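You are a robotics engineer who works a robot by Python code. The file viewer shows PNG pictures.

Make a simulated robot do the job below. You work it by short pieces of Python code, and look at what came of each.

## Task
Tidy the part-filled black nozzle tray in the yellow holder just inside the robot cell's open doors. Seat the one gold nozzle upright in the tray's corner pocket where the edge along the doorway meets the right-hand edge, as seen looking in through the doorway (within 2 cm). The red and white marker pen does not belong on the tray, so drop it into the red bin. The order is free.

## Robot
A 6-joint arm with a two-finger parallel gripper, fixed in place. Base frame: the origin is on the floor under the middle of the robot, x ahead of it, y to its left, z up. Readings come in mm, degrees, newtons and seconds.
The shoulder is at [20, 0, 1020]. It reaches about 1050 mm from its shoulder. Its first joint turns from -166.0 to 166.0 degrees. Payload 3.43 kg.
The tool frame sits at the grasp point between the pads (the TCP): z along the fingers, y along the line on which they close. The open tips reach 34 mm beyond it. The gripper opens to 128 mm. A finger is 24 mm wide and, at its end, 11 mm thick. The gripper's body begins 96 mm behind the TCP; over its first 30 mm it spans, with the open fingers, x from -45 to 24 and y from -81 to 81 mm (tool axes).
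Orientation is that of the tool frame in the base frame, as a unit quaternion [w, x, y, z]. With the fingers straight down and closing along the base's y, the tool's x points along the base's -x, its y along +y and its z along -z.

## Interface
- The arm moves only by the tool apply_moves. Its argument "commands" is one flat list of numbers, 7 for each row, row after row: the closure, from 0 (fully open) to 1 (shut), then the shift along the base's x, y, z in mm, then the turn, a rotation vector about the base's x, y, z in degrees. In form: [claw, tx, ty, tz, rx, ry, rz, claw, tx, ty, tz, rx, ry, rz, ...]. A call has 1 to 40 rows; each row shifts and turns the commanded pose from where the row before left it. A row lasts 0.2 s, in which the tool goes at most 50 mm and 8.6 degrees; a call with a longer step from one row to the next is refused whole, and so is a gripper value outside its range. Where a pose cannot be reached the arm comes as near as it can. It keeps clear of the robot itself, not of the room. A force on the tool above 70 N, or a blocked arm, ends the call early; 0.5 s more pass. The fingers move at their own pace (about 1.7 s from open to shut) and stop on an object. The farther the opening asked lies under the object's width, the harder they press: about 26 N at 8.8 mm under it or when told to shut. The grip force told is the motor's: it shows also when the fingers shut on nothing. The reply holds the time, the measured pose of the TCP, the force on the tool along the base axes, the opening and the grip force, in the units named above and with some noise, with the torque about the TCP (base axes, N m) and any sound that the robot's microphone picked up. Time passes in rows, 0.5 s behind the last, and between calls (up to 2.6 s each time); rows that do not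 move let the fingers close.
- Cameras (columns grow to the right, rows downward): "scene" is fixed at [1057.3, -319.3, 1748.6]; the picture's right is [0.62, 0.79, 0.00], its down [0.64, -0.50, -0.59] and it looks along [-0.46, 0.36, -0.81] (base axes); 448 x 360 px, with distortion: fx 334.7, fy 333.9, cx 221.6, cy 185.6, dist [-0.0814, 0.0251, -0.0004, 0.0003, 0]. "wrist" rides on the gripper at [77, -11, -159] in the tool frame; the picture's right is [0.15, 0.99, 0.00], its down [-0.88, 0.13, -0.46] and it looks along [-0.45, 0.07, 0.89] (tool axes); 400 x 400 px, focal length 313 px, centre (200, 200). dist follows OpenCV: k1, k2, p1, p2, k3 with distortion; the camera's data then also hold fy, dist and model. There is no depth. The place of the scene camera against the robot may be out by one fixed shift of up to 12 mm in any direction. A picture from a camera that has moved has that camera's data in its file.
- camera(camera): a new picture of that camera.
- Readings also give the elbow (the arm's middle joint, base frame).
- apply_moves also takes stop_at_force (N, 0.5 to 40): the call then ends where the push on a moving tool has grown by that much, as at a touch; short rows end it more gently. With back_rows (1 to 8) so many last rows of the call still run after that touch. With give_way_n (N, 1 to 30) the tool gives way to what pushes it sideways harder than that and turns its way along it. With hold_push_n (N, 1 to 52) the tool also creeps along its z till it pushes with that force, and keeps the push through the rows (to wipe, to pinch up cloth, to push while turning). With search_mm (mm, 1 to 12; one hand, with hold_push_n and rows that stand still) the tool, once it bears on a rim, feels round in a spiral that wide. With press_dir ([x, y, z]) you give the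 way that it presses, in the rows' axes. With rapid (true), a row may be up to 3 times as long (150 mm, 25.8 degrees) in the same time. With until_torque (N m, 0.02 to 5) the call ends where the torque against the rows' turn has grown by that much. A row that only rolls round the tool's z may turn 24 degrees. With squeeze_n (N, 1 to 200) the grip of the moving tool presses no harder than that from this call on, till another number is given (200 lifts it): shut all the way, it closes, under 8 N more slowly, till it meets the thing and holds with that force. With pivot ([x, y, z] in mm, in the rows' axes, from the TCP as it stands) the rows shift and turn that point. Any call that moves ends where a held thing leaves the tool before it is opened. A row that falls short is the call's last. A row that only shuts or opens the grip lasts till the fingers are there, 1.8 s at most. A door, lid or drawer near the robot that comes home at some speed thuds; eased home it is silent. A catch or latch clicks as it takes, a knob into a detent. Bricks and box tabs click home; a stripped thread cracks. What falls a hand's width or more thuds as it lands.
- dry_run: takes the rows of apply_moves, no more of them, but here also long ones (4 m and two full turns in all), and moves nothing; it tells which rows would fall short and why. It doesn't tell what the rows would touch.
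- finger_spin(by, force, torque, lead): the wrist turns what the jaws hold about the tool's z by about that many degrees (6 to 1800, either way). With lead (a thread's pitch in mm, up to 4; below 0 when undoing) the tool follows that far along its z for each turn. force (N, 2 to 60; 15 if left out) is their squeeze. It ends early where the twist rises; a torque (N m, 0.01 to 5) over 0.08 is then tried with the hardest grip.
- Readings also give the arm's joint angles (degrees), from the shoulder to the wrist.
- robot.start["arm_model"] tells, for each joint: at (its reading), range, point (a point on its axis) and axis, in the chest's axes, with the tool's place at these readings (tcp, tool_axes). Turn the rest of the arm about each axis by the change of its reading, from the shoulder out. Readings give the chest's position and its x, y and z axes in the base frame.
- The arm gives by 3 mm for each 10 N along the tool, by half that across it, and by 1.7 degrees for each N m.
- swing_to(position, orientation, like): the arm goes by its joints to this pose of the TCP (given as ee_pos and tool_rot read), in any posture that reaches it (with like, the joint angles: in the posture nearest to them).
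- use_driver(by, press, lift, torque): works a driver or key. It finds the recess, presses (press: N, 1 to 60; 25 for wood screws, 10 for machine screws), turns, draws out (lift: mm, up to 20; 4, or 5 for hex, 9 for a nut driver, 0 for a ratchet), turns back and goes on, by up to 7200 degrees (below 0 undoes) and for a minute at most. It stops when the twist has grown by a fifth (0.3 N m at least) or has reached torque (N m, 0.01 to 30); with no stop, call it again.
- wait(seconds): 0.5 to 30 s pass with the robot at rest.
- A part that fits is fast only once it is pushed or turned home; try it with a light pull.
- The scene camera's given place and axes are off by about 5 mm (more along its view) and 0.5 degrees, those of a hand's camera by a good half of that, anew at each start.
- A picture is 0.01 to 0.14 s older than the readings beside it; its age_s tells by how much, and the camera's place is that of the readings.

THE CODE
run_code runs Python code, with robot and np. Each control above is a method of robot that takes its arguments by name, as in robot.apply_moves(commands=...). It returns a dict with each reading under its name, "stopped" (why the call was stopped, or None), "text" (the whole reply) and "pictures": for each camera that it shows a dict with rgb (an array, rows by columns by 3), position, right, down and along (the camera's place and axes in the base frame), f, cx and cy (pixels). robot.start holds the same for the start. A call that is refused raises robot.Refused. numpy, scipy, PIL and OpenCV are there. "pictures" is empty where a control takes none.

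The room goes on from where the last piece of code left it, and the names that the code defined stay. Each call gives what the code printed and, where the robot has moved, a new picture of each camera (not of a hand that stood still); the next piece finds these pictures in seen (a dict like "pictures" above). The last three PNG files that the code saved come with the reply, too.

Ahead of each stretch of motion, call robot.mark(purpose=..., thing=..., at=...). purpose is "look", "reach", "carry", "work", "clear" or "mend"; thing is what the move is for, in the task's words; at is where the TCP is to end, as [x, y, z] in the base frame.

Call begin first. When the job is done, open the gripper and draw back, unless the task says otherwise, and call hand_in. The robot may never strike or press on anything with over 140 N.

Request:
begin()

```text
The code runs in /workdir/runs/start0.
time_s: 0.0
ee_pos: [370.6, -272.3, 1212.8]
tool_rot: [0.0, 0.0, 1.0, 0.0]
force: [-0.6, 0.6, 0.8]
torque: [0.01, 0.01, -0.01]
grip_width: 128.0
grip_force: 0.1
joint angles: [37.8, 0.2, 0.0, 88.8, 0.0, 90.9, -37.8]
elbow: [53.3, -25.3, 1417.2]
chest position: [1.1, -0.4, 1018.6]
chest axes: [[1.0, -0.0004, -0.0002], [0.0004, 1.0, 0.0], [0.0002, 0.0, 1.0]]
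at 0 s; pictures: scene, wrist
```

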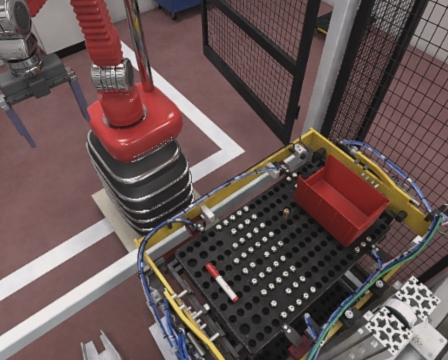

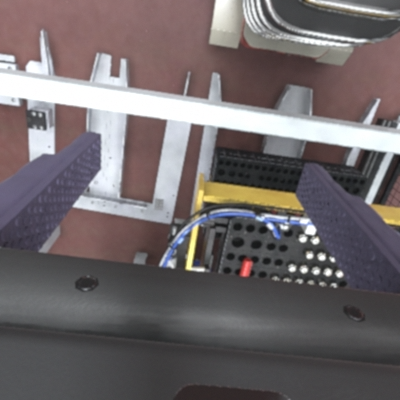

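```python
from PIL import Image
import cv2
s=robot.start
print(s.keys())
for k,v in s['pictures'].items():
    print(k,{a:b for a,b in v.items() if a!='rgb'})
print(s['arm_model'])
sc=s['pictures']['scene']['rgb']; wr=s['pictures']['wrist']['rgb']
Image.fromarray(sc).resize((448*3,360*3),Image.LANCZOS).save('a.png')
Image.fromarray(sc[130:360,150:410]).resize((260*5,230*5),Image.BICUBIC).save('b.png')
Image.fromarray(wr).resize((1200,1200),Image.LANCZOS).save('c.png')
```

```text
dict_keys(['stopped', 'text', 'time_s', 'ee_pos', 'tool_rot', 'force', 'torque', 'grip_width', 'grip_force', 'joint angles', 'elbow', 'chest position', 'chest axes', 'pictures', 'arm_model'])
scene {'position': array([1057.3, -319.3, 1748.6]), 'right': array([0.6186, 0.7857, 0.    ]), 'down': array([ 0.6352, -0.5001, -0.5885]), 'along': array([-0.4624,  0.3641, -0.8085]), 'f': 334.7, 'cx': 221.6, 'cy': 185.6, 'fy': 333.9, 'dist': array([-0.0814,  0.0251, -0.0004,  0.0003,  0.    ]), 'model': 'radial', 'age_s': 0.032}
wrist {'position': array([ 293.2, -283.3, 1371.7]), 'right': array([-1.458e-01,  9.894e-01, -8.000e-04]), 'down': array([0.881 , 0.1302, 0.4548]), 'along': array([ 0.4501,  0.0656, -0.8906]), 'f': 313.2, 'cx': 200.0, 'cy': 200.0, 'age_s': 0.018}
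{'at': [37.85, 0.22, 0.0, 88.83, 0.0, 90.95, -37.82], 'range': [[-164.0, 164.0], [-84.0, 118.0], [0.0, 0.0], [2.0, 147.0], [-164.0, 164.0], [-115.0, 115.0], [-172.0, 172.0]], 'point': [[19.8, 0.0, -173.5], [19.8, 0.0, 1.5], [20.1, -0.3, 121.0], [52.5, -25.5, 399.7], [153.5, -103.9, 441.9], [369.1, -271.5, 446.5], [369.1, -271.5, 376.5]], 'axis': [[0.0002, 0.0, -1.0], [0.6136, 0.7896, 0.0001], [0.0, 0.0, 0.0], [0.6136, 0.7896, 0.0001], [0.7895, -0.6135, 0.0168], [0.6136, 0.7896, 0.0001], [0.0002, -0.0001, -1.0]], 'slides': [False, False, False, False, False, False, False], 'tcp': [369.1, -271.5, 195.5], 'tool_axes': [[-1.0, 0.0005, -0.0002], [0.0005, 1.0, -0.0001], [0.0002, -0.0001, -1.0]]}
at 0 s; pictures: a.png, b.png, c.png
```

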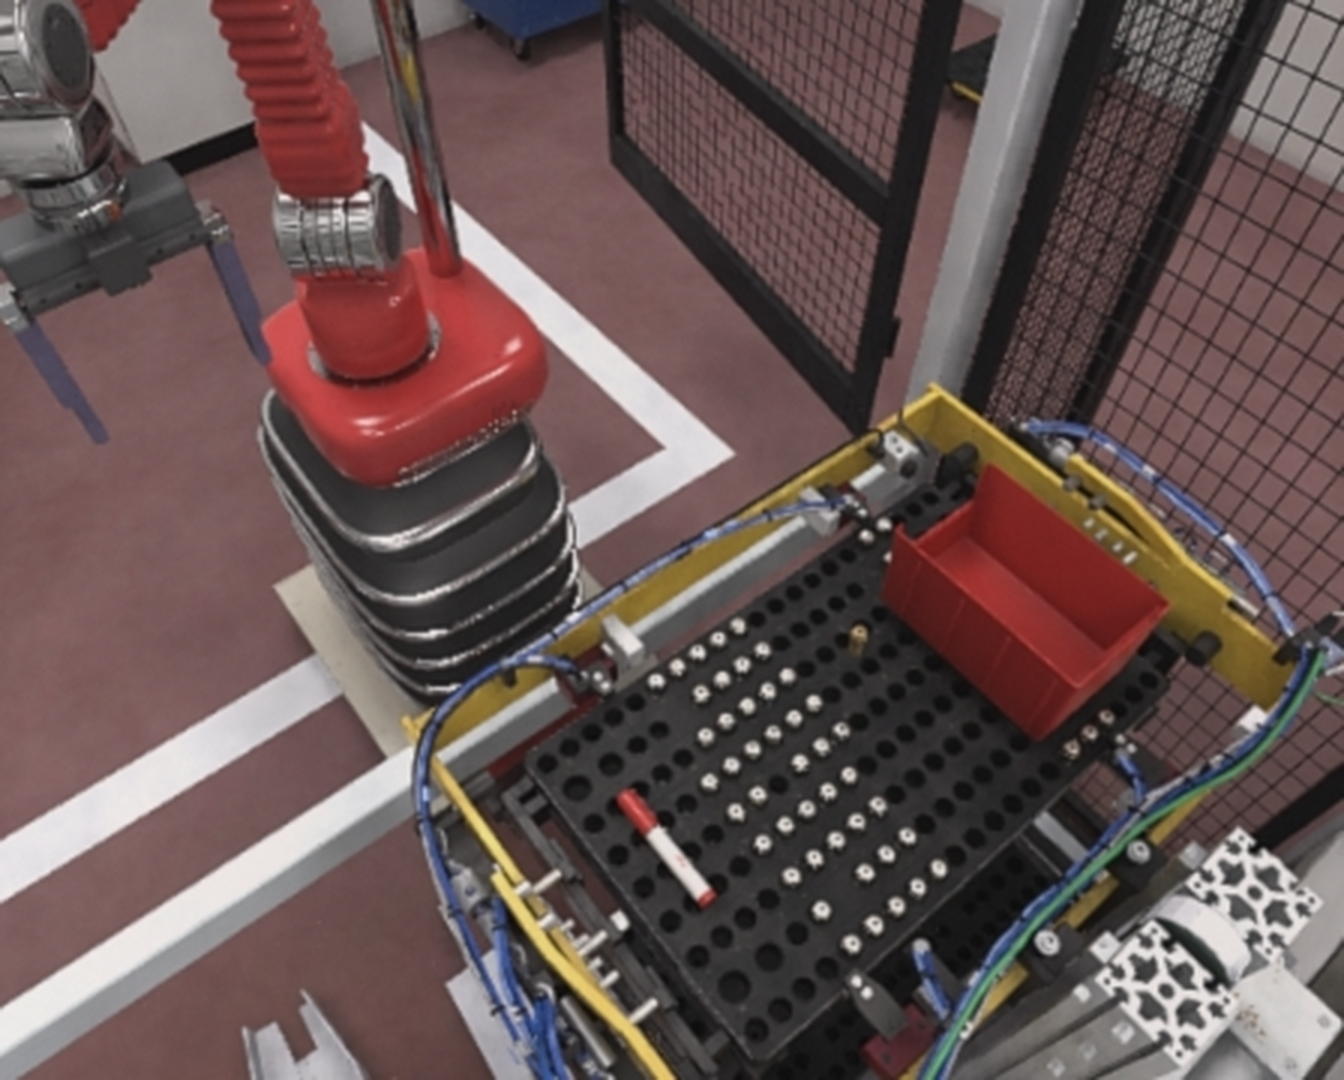

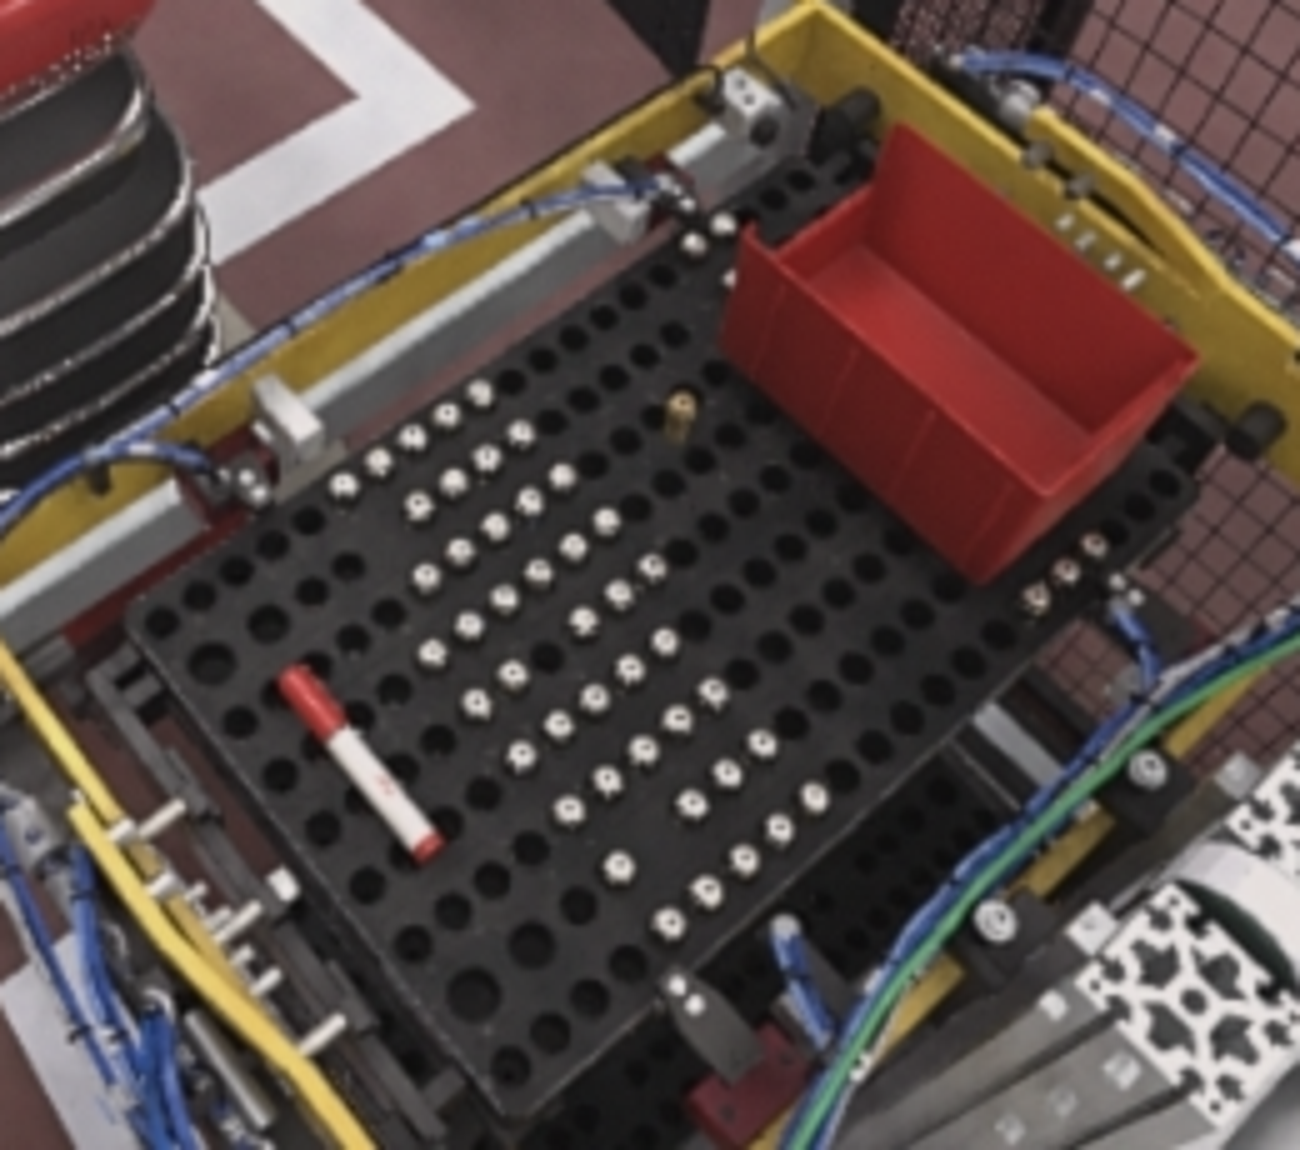

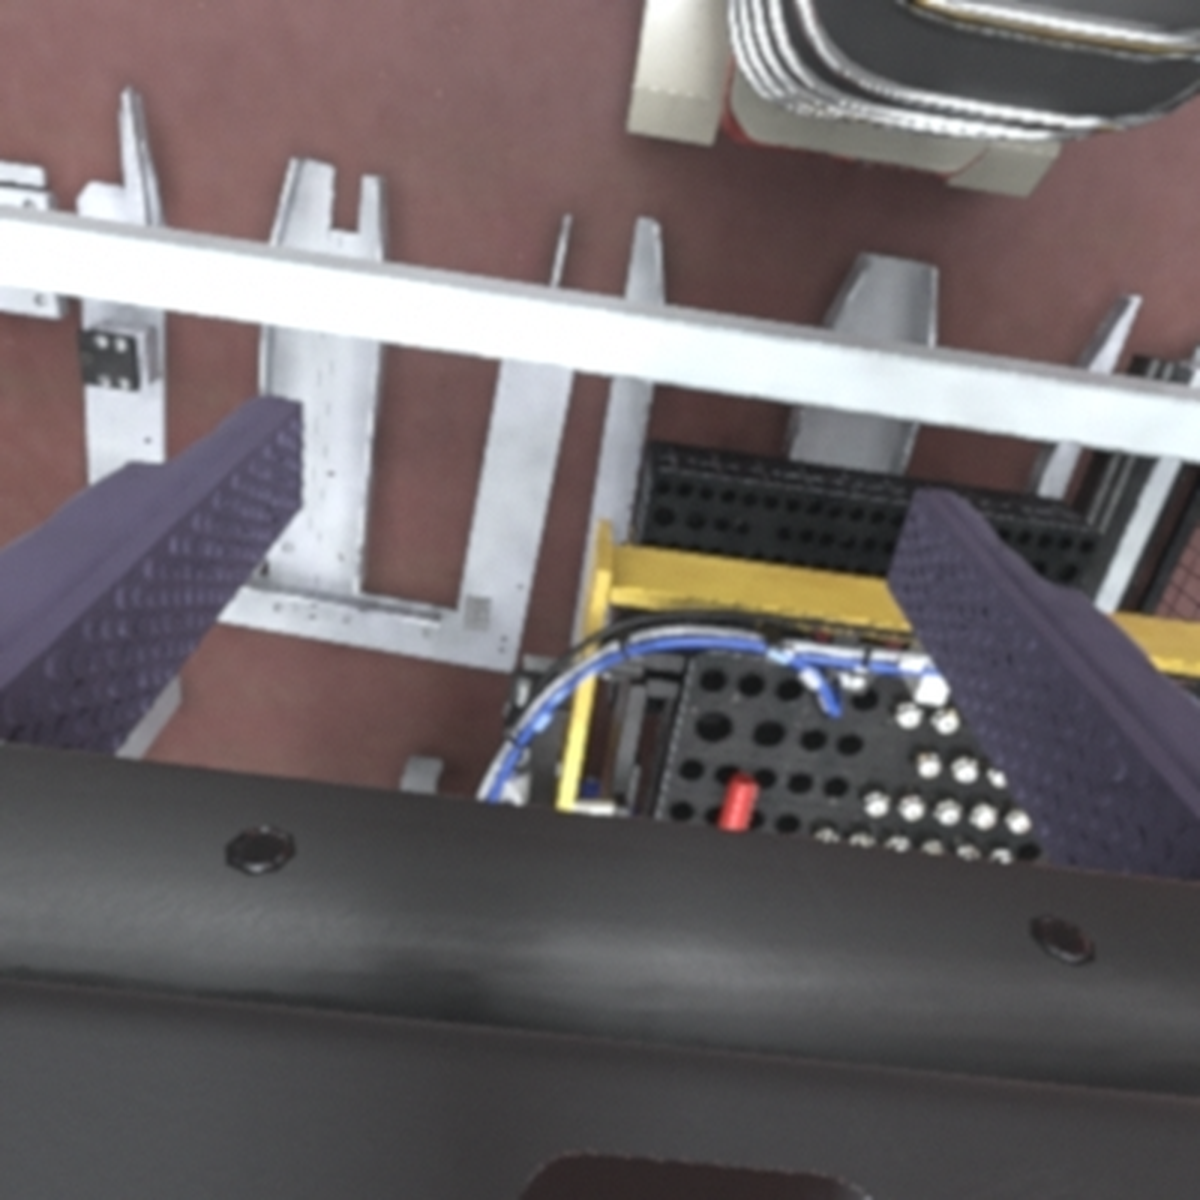

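```python
def grab(cam,n=6):
    ims=[];ps=[]
    for i in range(n):
        r=robot.camera(camera=cam); p=r['pictures'][cam]; ims.append(p['rgb'].astype(float)); ps.append(p)
    q=dict(p); q['rgb']=np.mean(ims,0)
    for k in ['position','right','down','along']:
        q[k]=np.mean([x[k] for x in ps],0)
    return q
def ray(p,u,v):
    # u,v : continuous coords, pixel centre at integer+0.5
    if 'dist' in p:
        K=np.array([[p['f'],0,p['cx']],[0,p['fy'],p['cy']],[0,0,1]])
        x,y=cv2.undistortPoints(np.array([[[u,v]]],float),K,np.array(p['dist']))[0,0]
    else:
        x=(u-p['cx'])/p['f'];y=(v-p['cy'])/p['f']
    d=x*np.array(p['right'])+y*np.array(p['down'])+np.array(p['along'])
    return np.array(p['position'],float),d/np.linalg.norm(d)
def proj(p,P):
    d=np.array(P,float)-p['position']
    x=d@p['right']/(d@p['along']);y=d@p['down']/(d@p['along'])
    if 'dist' in p:
        k1,k2,p1,p2,k3=p['dist'];r2=x*x+y*y;s=1+k1*r2+k2*r2*r2
        xd=x*s+2*p1*x*y+p2*(r2+2*x*x);yd=y*s+p1*(r2+2*y*y)+2*p2*x*y
        return np.stack([p['f']*xd+p['cx'],p['fy']*yd+p['cy']],-1)
    return np.stack([p['f']*x+p['cx'],p['f']*y+p['cy']],-1)
def onz(p,u,v,z):
    o,d=ray(p,u,v);return o+d*(z-o[2])/d[2]
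def tri(*rs):
    A=np.zeros((3,3));b=np.zeros(3)
    for o,d in rs:
        M=np.eye(3)-np.outer(d,d);A+=M;b+=M@o
    P=np.linalg.solve(A,b)
    return P,[float(np.linalg.norm(np.cross(P-o,d))) for o,d in rs]
def crop(p,x0,y0,x1,y1,s,fn,gamma=1.0):
    a=np.clip(p['rgb'],0,255)/255.
    a=(a**gamma*255).astype(np.uint8)
    Image.fromarray(a[y0:y1,x0:x1]).resize(((x1-x0)*s,(y1-y0)*s),Image.BICUBIC).save(fn)
np.set_printoptions(precision=1,suppress=True)
S0=grab('scene');W0=grab('wrist')
for a,b in [((547,763),(712,680)),((577,788),(713,726)),((610,764),(768,733)),((659,730),(849,744)),((594,824),(691,770)),((706,735),(876,804)),((656,681),(908,714)),((626,797),(742,780))]:
    print(tri(ray(S0,a[0]/3,a[1]/3),ray(W0,b[0]/3,b[1]/3)))
crop(S0,265,190,315,235,20,'a.png',0.7)
crop(S0,160,225,260,325,12,'b.png',0.7)
crop(W0,180,180,360,300,7,'c.png',0.7)
```

```text
(array([ 640.8, -148. ,  788.7]), [2.0582729692376005, 2.0582729692375885])
(array([ 681.6, -139. ,  786.8]), [1.8238529890479216, 1.8238529890479287])
(array([681.3, -96.9, 787.5]), [1.8377477619645437, 1.837747761964577])
(array([682.2, -33.6, 787.6]), [2.171339704399494, 2.1713397043995744])
(array([ 723.6, -147.9,  787.5]), [1.6673762934696135, 1.6673762934695295])
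(array([723.1,  -4.3, 803.3]), [2.7886689959078925, 2.7886689959078423])
(array([640.4,  -4.6, 802.3]), [2.0193949948512886, 2.0193949948513183])
(array([ 722.8, -107.9,  793.7]), [2.6142828882045466, 2.6142828882046123])
at 0 s; pictures: a.png, b.png, c.png
```

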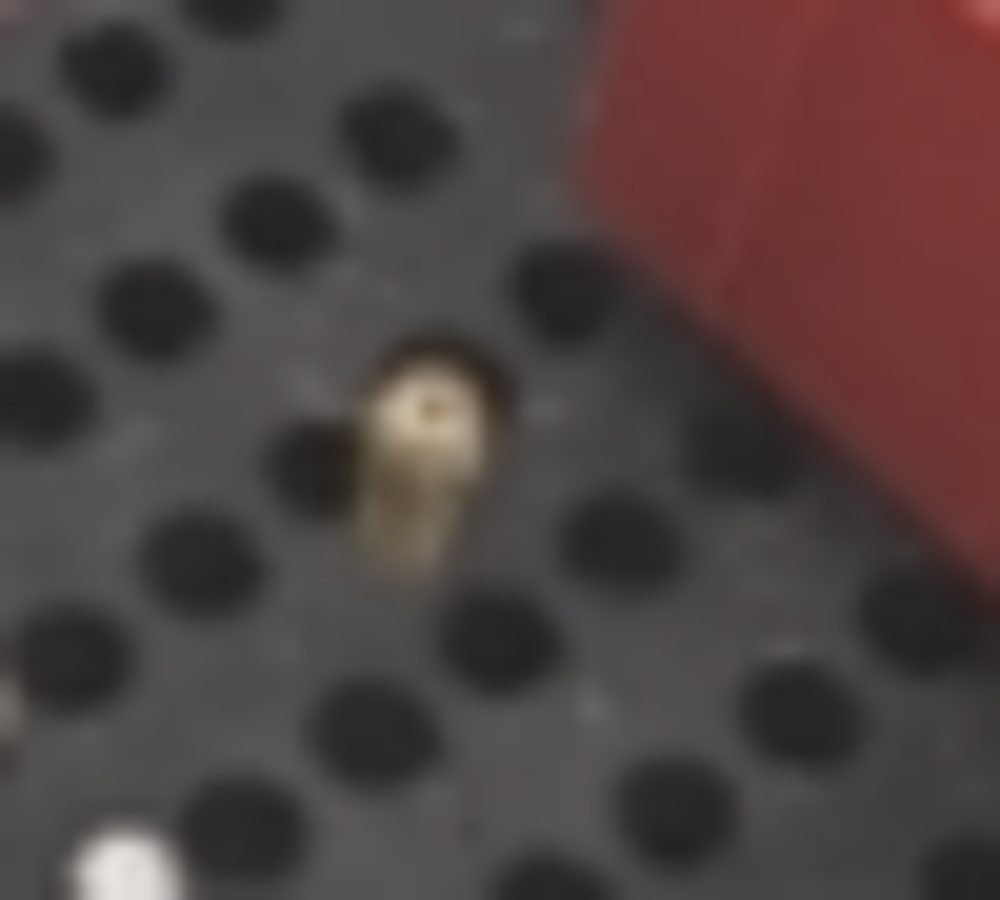

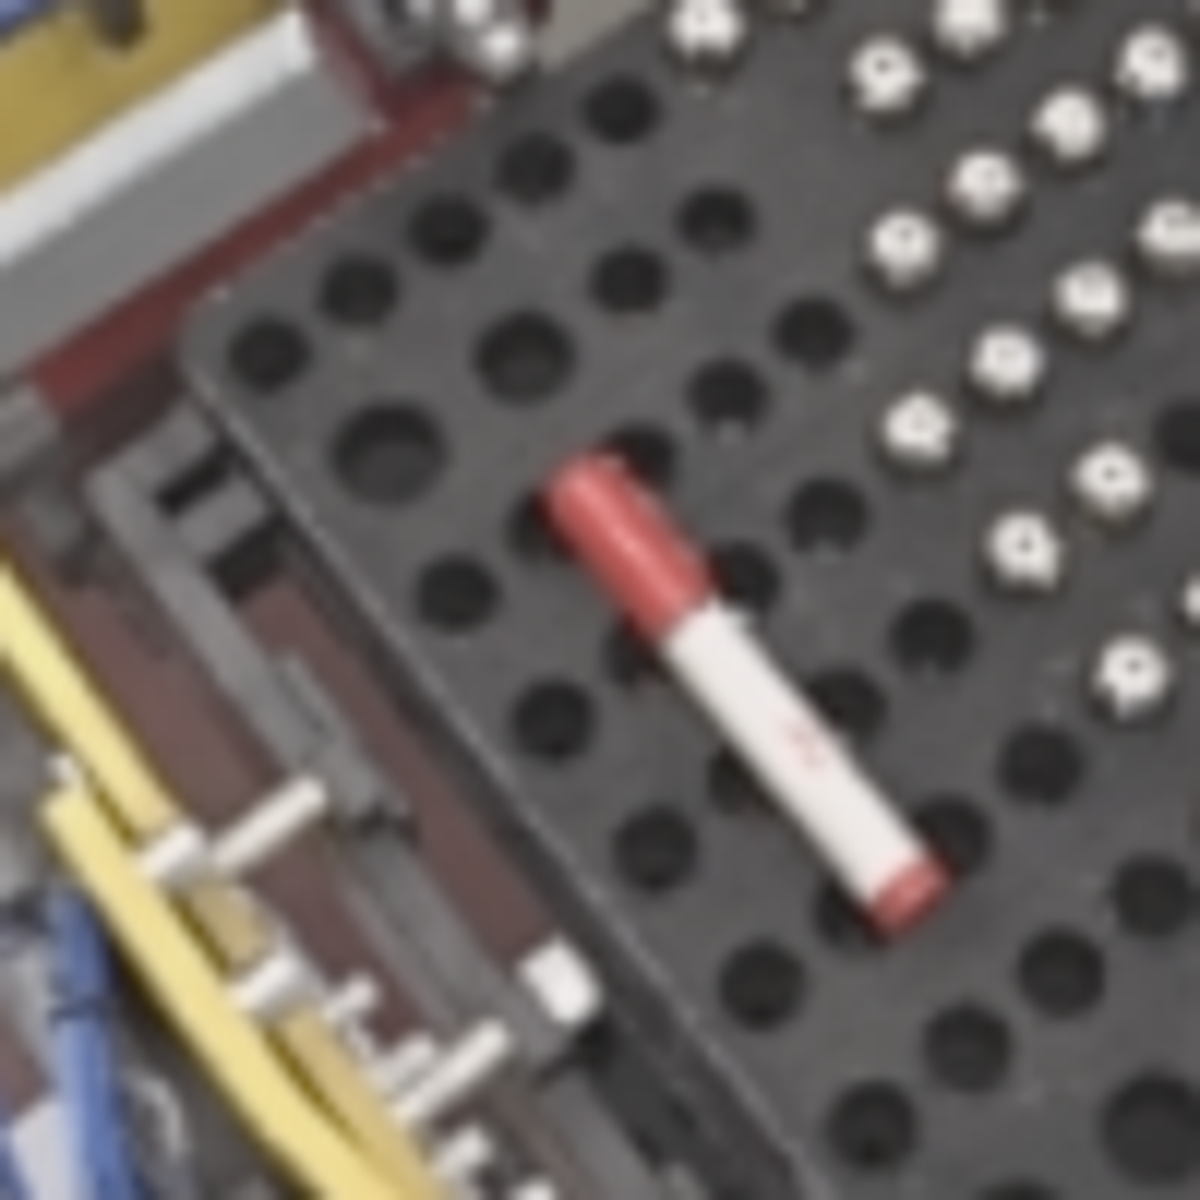

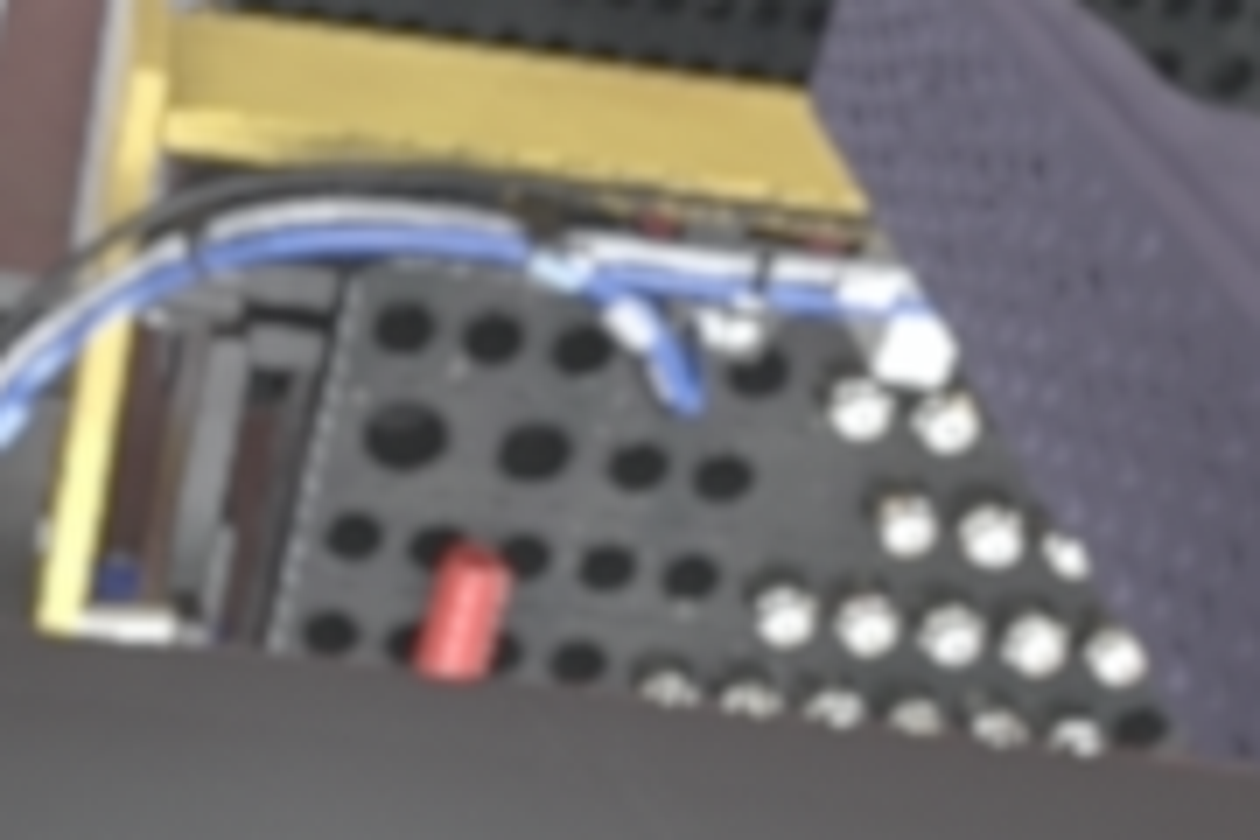

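```python
zt=787.5
print('pen',onz(S0,160+578/12,225+475/12,zt+9),onz(S0,160+920/12,225+912/12,zt+9))
print('pen width',onz(S0,160+750/12,225+760/12,zt+9),onz(S0,160+815/12,225+712/12,zt+9))
for z in [0,20,30,35,40,45]:
    print(z,onz(S0,265+432/20,190+408/20,zt+z))
print('base',onz(S0,265+405/20,190+545/20,zt))
# bin
for n,(u,v) in dict(bl=(884,600),br=(1036,738)).items(): print(n,onz(S0,u/3,v/3,zt))
for h in [80,100,120]:
  print(h,[onz(S0,u/3,v/3,zt+h) for u,v in [(898,526),(1077,686),(1167,603),(990,465)]])
print('yellow corner',tri(ray(S0,405/3,722/3),ray(W0,605/3,570/3)))
print('cable tie',tri(ray(S0,497/3,668/3),ray(W0,180+540/7,180+240/7)))
print('block',tri(ray(S0,632/3,648/3),ray(W0,180+920/7,180+360/7)))
print('screws',tri(ray(S0,600/3,680/3),ray(W0,180+735/7,180+330/7)))
# top-down rectified view
def rect(p,z,x0,x1,y0,y1,res,fn=None,gamma=.7):
    xs=np.arange(x1,x0,-res);ys=np.arange(y1,y0,-res)
    X,Y=np.meshgrid(xs,ys,indexing='ij')
    uv=proj(p,np.stack([X,Y,np.full_like(X,z)],-1))-.5
    im=cv2.remap(np.asarray(p['rgb']).astype(np.float32),uv[...,0].astype(np.float32),uv[...,1].astype(np.float32),cv2.INTER_CUBIC)
    im=((np.clip(im,0,255)/255)**gamma*255).astype(np.uint8)
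    if fn: Image.fromarray(im).save(fn)
    return im
rect(S0,zt,500.,1100.,-300.,550.,.7,'a.png');
```

```text
pen [ 719.6 -105.   796.5] [ 857.7 -107.8  796.5]
pen width [ 803.9 -116.5  796.5] [804.3 -96.7 796.5]
0 [725.2 221.8 787.5]
20 [732.1 210.6 807.5]
30 [735.6 204.9 817.5]
35 [737.3 202.1 822.5]
40 [739.  199.3 827.5]
45 [740.8 196.5 832.5]
base [741.7 199.3 787.5]
bl [712.4 273.8 787.5]
br [937.6 275.  787.5]
80 [array([680.8, 308.1, 867.5]), array([936.3, 303.4, 867.5]), array([934. , 461.6, 867.5]), array([684.6, 460. , 867.5])]
100 [array([689.3, 293.9, 887.5]), array([939.1, 289.3, 887.5]), array([936.8, 443.9, 887.5]), array([693. , 442.3, 887.5])]
120 [array([697.9, 279.6, 907.5]), array([941.8, 275.1, 907.5]), array([939.6, 426.2, 907.5]), array([701.5, 424.6, 907.5])]
yellow corner (array([ 539.4, -243.8,  842.6]), [0.5013959693581398, 0.5013959693580193])
cable tie (array([ 559.8, -140.2,  871.4]), [1.799718370197221, 1.7997183701971398])
block (array([604.9,  -7.4, 830.3]), [0.030645692850691193, 0.030645692850733385])
screws (array([610. , -56. , 818.1]), [2.4893236177947426, 2.489323617794798])
at 0 s; pictures: a.png
```

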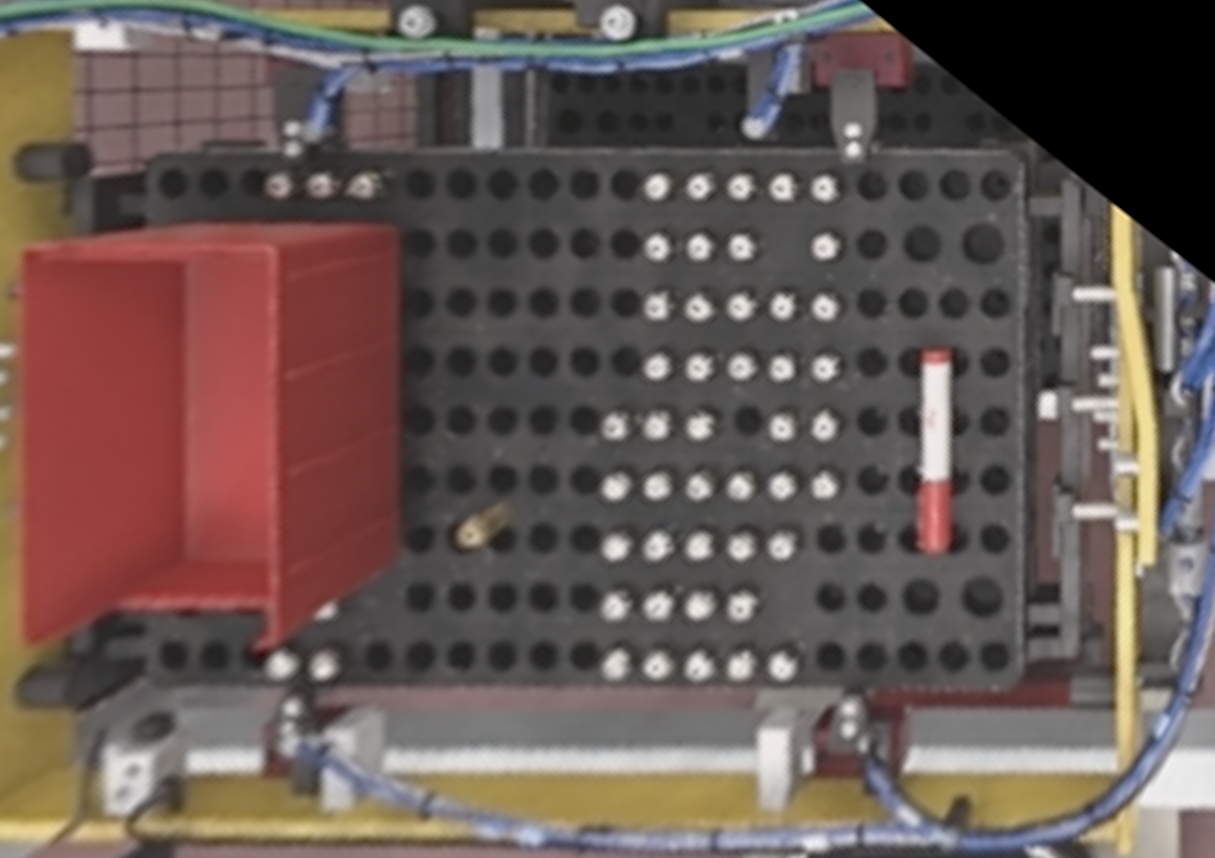

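```python
from scipy.spatial.transform import Rotation as Rot
cmd=dict(p=np.array(robot.start['ee_pos'],float),c=0.0)
def claw(w): return float(np.clip(1-w/128.,0,1))
def show(r):
    print({k:r[k] for k in ['stopped','time_s','ee_pos','tool_rot','force','torque','grip_width','grip_force']})
    t=[l for l in r['text'].split('\n') if 'sound' in l.lower() or 'heard' in l.lower()]
    if t: print(t)
def mkrows(pts,c=None,rot=(0,0,0),step=40.,n=None,ease=True):
    P=np.array([cmd['p']]+[np.array(q,float) for q in pts])
    L=np.r_[0,np.cumsum(np.linalg.norm(np.diff(P,axis=0),axis=1))]
    rot=np.array(rot,float)
    if n is None: n=int(max(2,np.ceil(L[-1]/step*1.25),np.ceil(np.linalg.norm(rot)/8*1.25)))
    t=np.linspace(0,1,n+1)
    s=0.5*t+0.5*(3*t**2-2*t**3) if ease else t
    Q=np.stack([np.interp(s*L[-1],L,P[:,i]) for i in range(3)],1)
    c0=cmd['c'];c1=c0 if c is None else c
    rows=[]
    for i in range(n):
        rows+= [c0+(c1-c0)*t[i+1]]+list(Q[i+1]-Q[i])+list(rot*(s[i+1]-s[i]))
    return [float(x) for x in rows],P[-1],c1
def go(pts,c=None,rot=(0,0,0),step=40.,n=None,ease=True,**kw):
    rows,p,c1=mkrows(pts,c,rot,step,n,ease)
    r=robot.apply_moves(commands=rows,**kw)
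    cmd['p']=p if not r['stopped'] else np.array(r['ee_pos'],float);cmd['c']=c1
    show(r);return r
rows,_,_=mkrows([(680,-149,959),(788,-106,870),(788,-106,824),(788,-106,960),(820,350,980),(820,350,900)],n=40)
print(robot.dry_run(commands=rows)['text'])
robot.mark(purpose='reach',thing='red and white marker pen',at=[788,-106,825])
r=go([(680,-149,959)],c=claw(85),step=45)
W1=grab('wrist')
crop(W1,0,0,400,300,3,'a.png',0.7)
```

```text
would fall short: row 27, 28, 29, 30, 31, 32, 33, 34, 35, 36 (row 27: the arm is stretched; short by 9.0 mm and 0.0 degrees; no clear posture reaches the last pose from here)
{'stopped': None, 'time_s': 4.0, 'ee_pos': [679.3, -148.4, 959.6], 'tool_rot': [0.0, 0.001, 1.0, 0.0], 'force': [0.0, -0.3, -0.9], 'torque': [0.01, 0.0, 0.0], 'grip_width': 85.3, 'grip_force': 0.0}
at 4 s; pictures: scene, wrist, a.png
```

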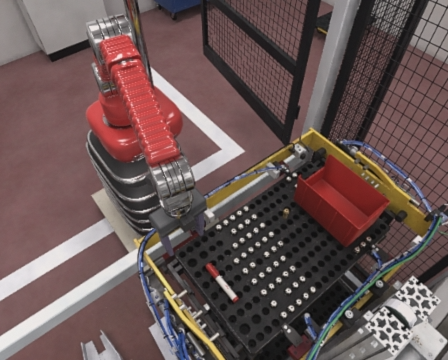

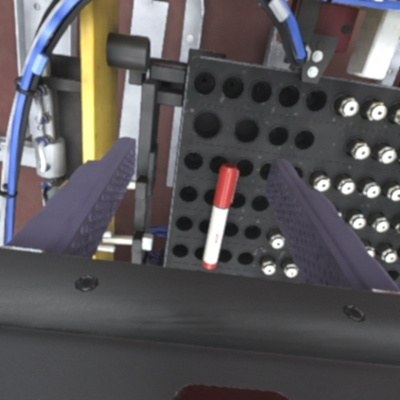

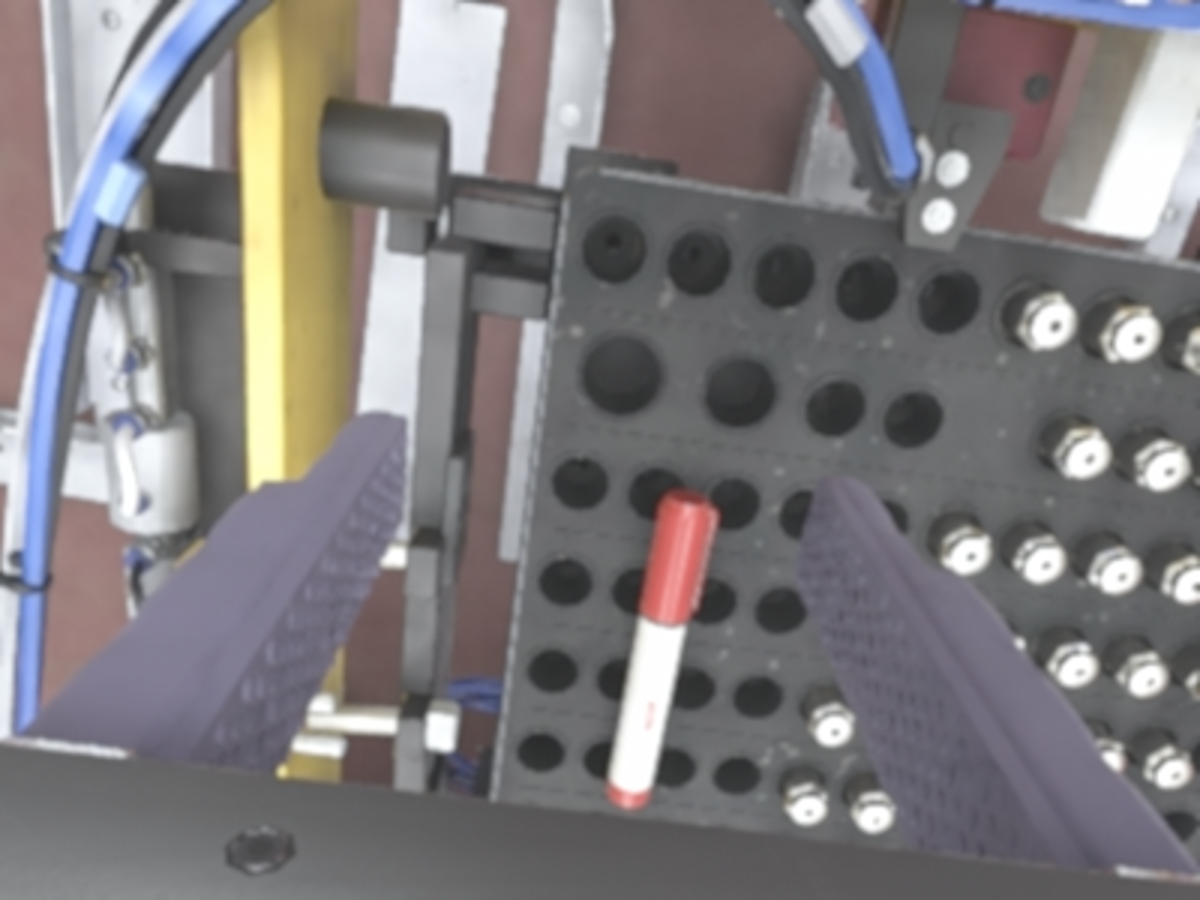

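```python
for a,b,c in [((547,763),(712,680),(614,249)),((577,788),(713,726),(621,374)),((610,764),(768,733),(740,392)),((659,730),(849,744),(913,419)),((594,824),(691,770),(580,483))]:
    print(tri(ray(W1,c[0]/3,c[1]/3),ray(W0,b[0]/3,b[1]/3))[0],tri(ray(S0,a[0]/3,a[1]/3),ray(W1,c[0]/3,c[1]/3)), onz(W1,c[0]/3,c[1]/3,zt))
print('pen',onz(W1,690/3,495/3,zt+9),onz(W1,628/3,800/3,zt+9))
rect(W1,zt,580.,900.,-260.,60.,.32,'a.png');
def dry(pts,rots=None):
    p=cmd['p'];rows=[]
    for i,q in enumerate(pts):
        q=np.array(q,float);rows+=[cmd['c']]+list(q-p)+list(rots[i] if rots else (0,0,0));p=q
    return robot.dry_run(commands=[float(x) for x in rows])['text']
print(dry([(788,-106,870),(788,-106,824),(788,-106,960)]))
for tilt in [0,5,10,15,20]:
    print(tilt,dry([(788,-106,900),(780,150,990),(810,345,985),(810,345,880)],[(0,0,0),(0,0,0),(0,-tilt,0),(0,0,0)]))
    print(tilt,'roll',dry([(788,-106,900),(780,150,990),(810,345,985),(810,345,880)],[(0,0,0),(0,0,0),(tilt*.4,-tilt,0),(0,0,0)]))
print(dry([(740,199,980),(740,199,840)]))
```

```text
[ 638.3 -150.2  792.1] (array([ 639.1, -147.4,  786.7]), [1.9074892661671823, 1.9074892661671816]) [ 638.5 -149.3  787.5]
[ 679.2 -141.1  789.9] (array([ 680.5, -138.6,  785.3]), [1.8053654733438176, 1.8053654733437932]) [ 679.5 -140.5  787.5]
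[679.5 -98.7 789.7] (array([680.3, -95.8, 785.7]), [1.2054420786684712, 1.2054420786684272]) [679.8 -97.4 787.5]
[679.5 -36.2 791.5] (array([681. , -31.5, 785.2]), [0.8297853397405223, 0.8297853397405962]) [680.4 -33.2 787.5]
[ 721.3 -149.9  790.1] (array([ 722.8, -147.8,  786.6]), [1.7110038044584859, 1.7110038044584388]) [ 722.1 -149.5  787.5]
pen [ 717.6 -109.2  796.5] [ 860.1 -109.5  796.5]
every row is in reach
0 would fall short: row 3, 4 (row 3: the arm is stretched; short by 196.0 mm and 0.0 degrees; no clear posture reaches the last pose from here)
0 roll would fall short: row 3, 4 (row 3: the arm is stretched; short by 196.0 mm and 0.0 degrees; no clear posture reaches the last pose from here)
5 would fall short: row 3, 4 (row 3: the arm is stretched; short by 195.0 mm and 5.0 degrees; no clear posture reaches the last pose from here; it does with the tool turned by [21.0, -21.0, 2.0] degrees about the base axes)
5 roll would fall short: row 3, 4 (row 3: the arm is stretched; short by 193.0 mm and 5.0 degrees; no clear posture reaches the last pose from here; it does with the tool turned by [21.0, -21.0, 1.0] degrees about the base axes)
10 would fall short: row 3, 4 (row 3: the arm is stretched; short by 186.0 mm and 10.0 degrees; no clear posture reaches the last pose from here; it does with the tool turned by [21.0, -21.0, 4.0] degrees about the base axes)
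10 roll would fall short: row 3, 4 (row 3: the arm is stretched; short by 189.0 mm and 10.0 degrees; no clear posture reaches the last pose from here; it does with the tool turned by [21.0, -21.0, 2.0] degrees about the base axes)
15 would fall short: row 3, 4 (row 3: the arm is stretched; short by 149.0 mm and 12.0 degrees; no clear posture reaches the last pose from here; it does with the tool turned by [20.0, -21.0, 5.0] degrees about the base axes)
15 roll would fall short: row 3, 4 (row 3: the arm is stretched; short by 124.0 mm and 10.0 degrees; another posture of the arm reaches the last pose)
20 would fall short: row 3 (row 3: the arm is stretched; short by 26.0 mm and 2.0 degrees; another posture of the arm reaches the last pose)
20 roll every row is in reach
every row is in reach
at 4 s; pictures: scene, wrist, a.png
```

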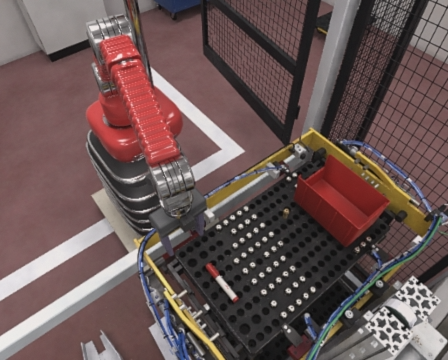

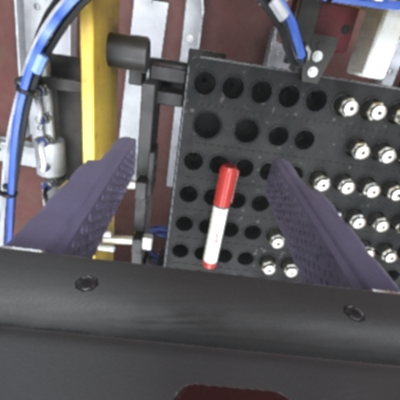

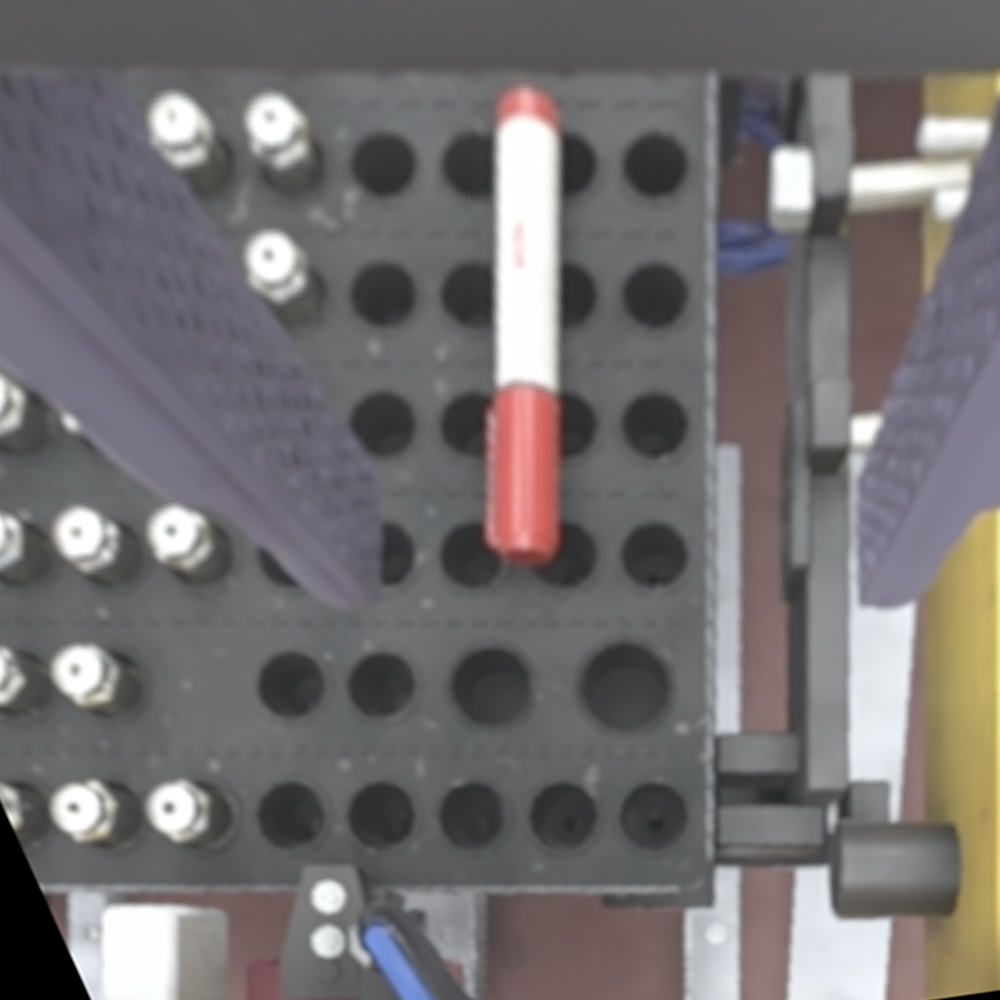

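```python
robot.mark(purpose='reach',thing='red and white marker pen',at=[791,-109,825])
r=go([(770,-115,895),(791,-109,860)],c=claw(48),step=40)
W2=grab('wrist')
crop(W2,0,0,400,300,3,'a.png',0.7)
rect(W2,zt,580.,900.,-260.,60.,.32,'b.png');
```

```text
{'stopped': None, 'time_s': 5.6, 'ee_pos': [789.2, -108.9, 861.0], 'tool_rot': [0.0, 0.001, 1.0, -0.001], 'force': [-0.5, 0.0, 0.2], 'torque': [-0.02, -0.02, -0.01], 'grip_width': 48.4, 'grip_force': 0.0}
at 6 s; pictures: scene, wrist, a.png, b.png
```

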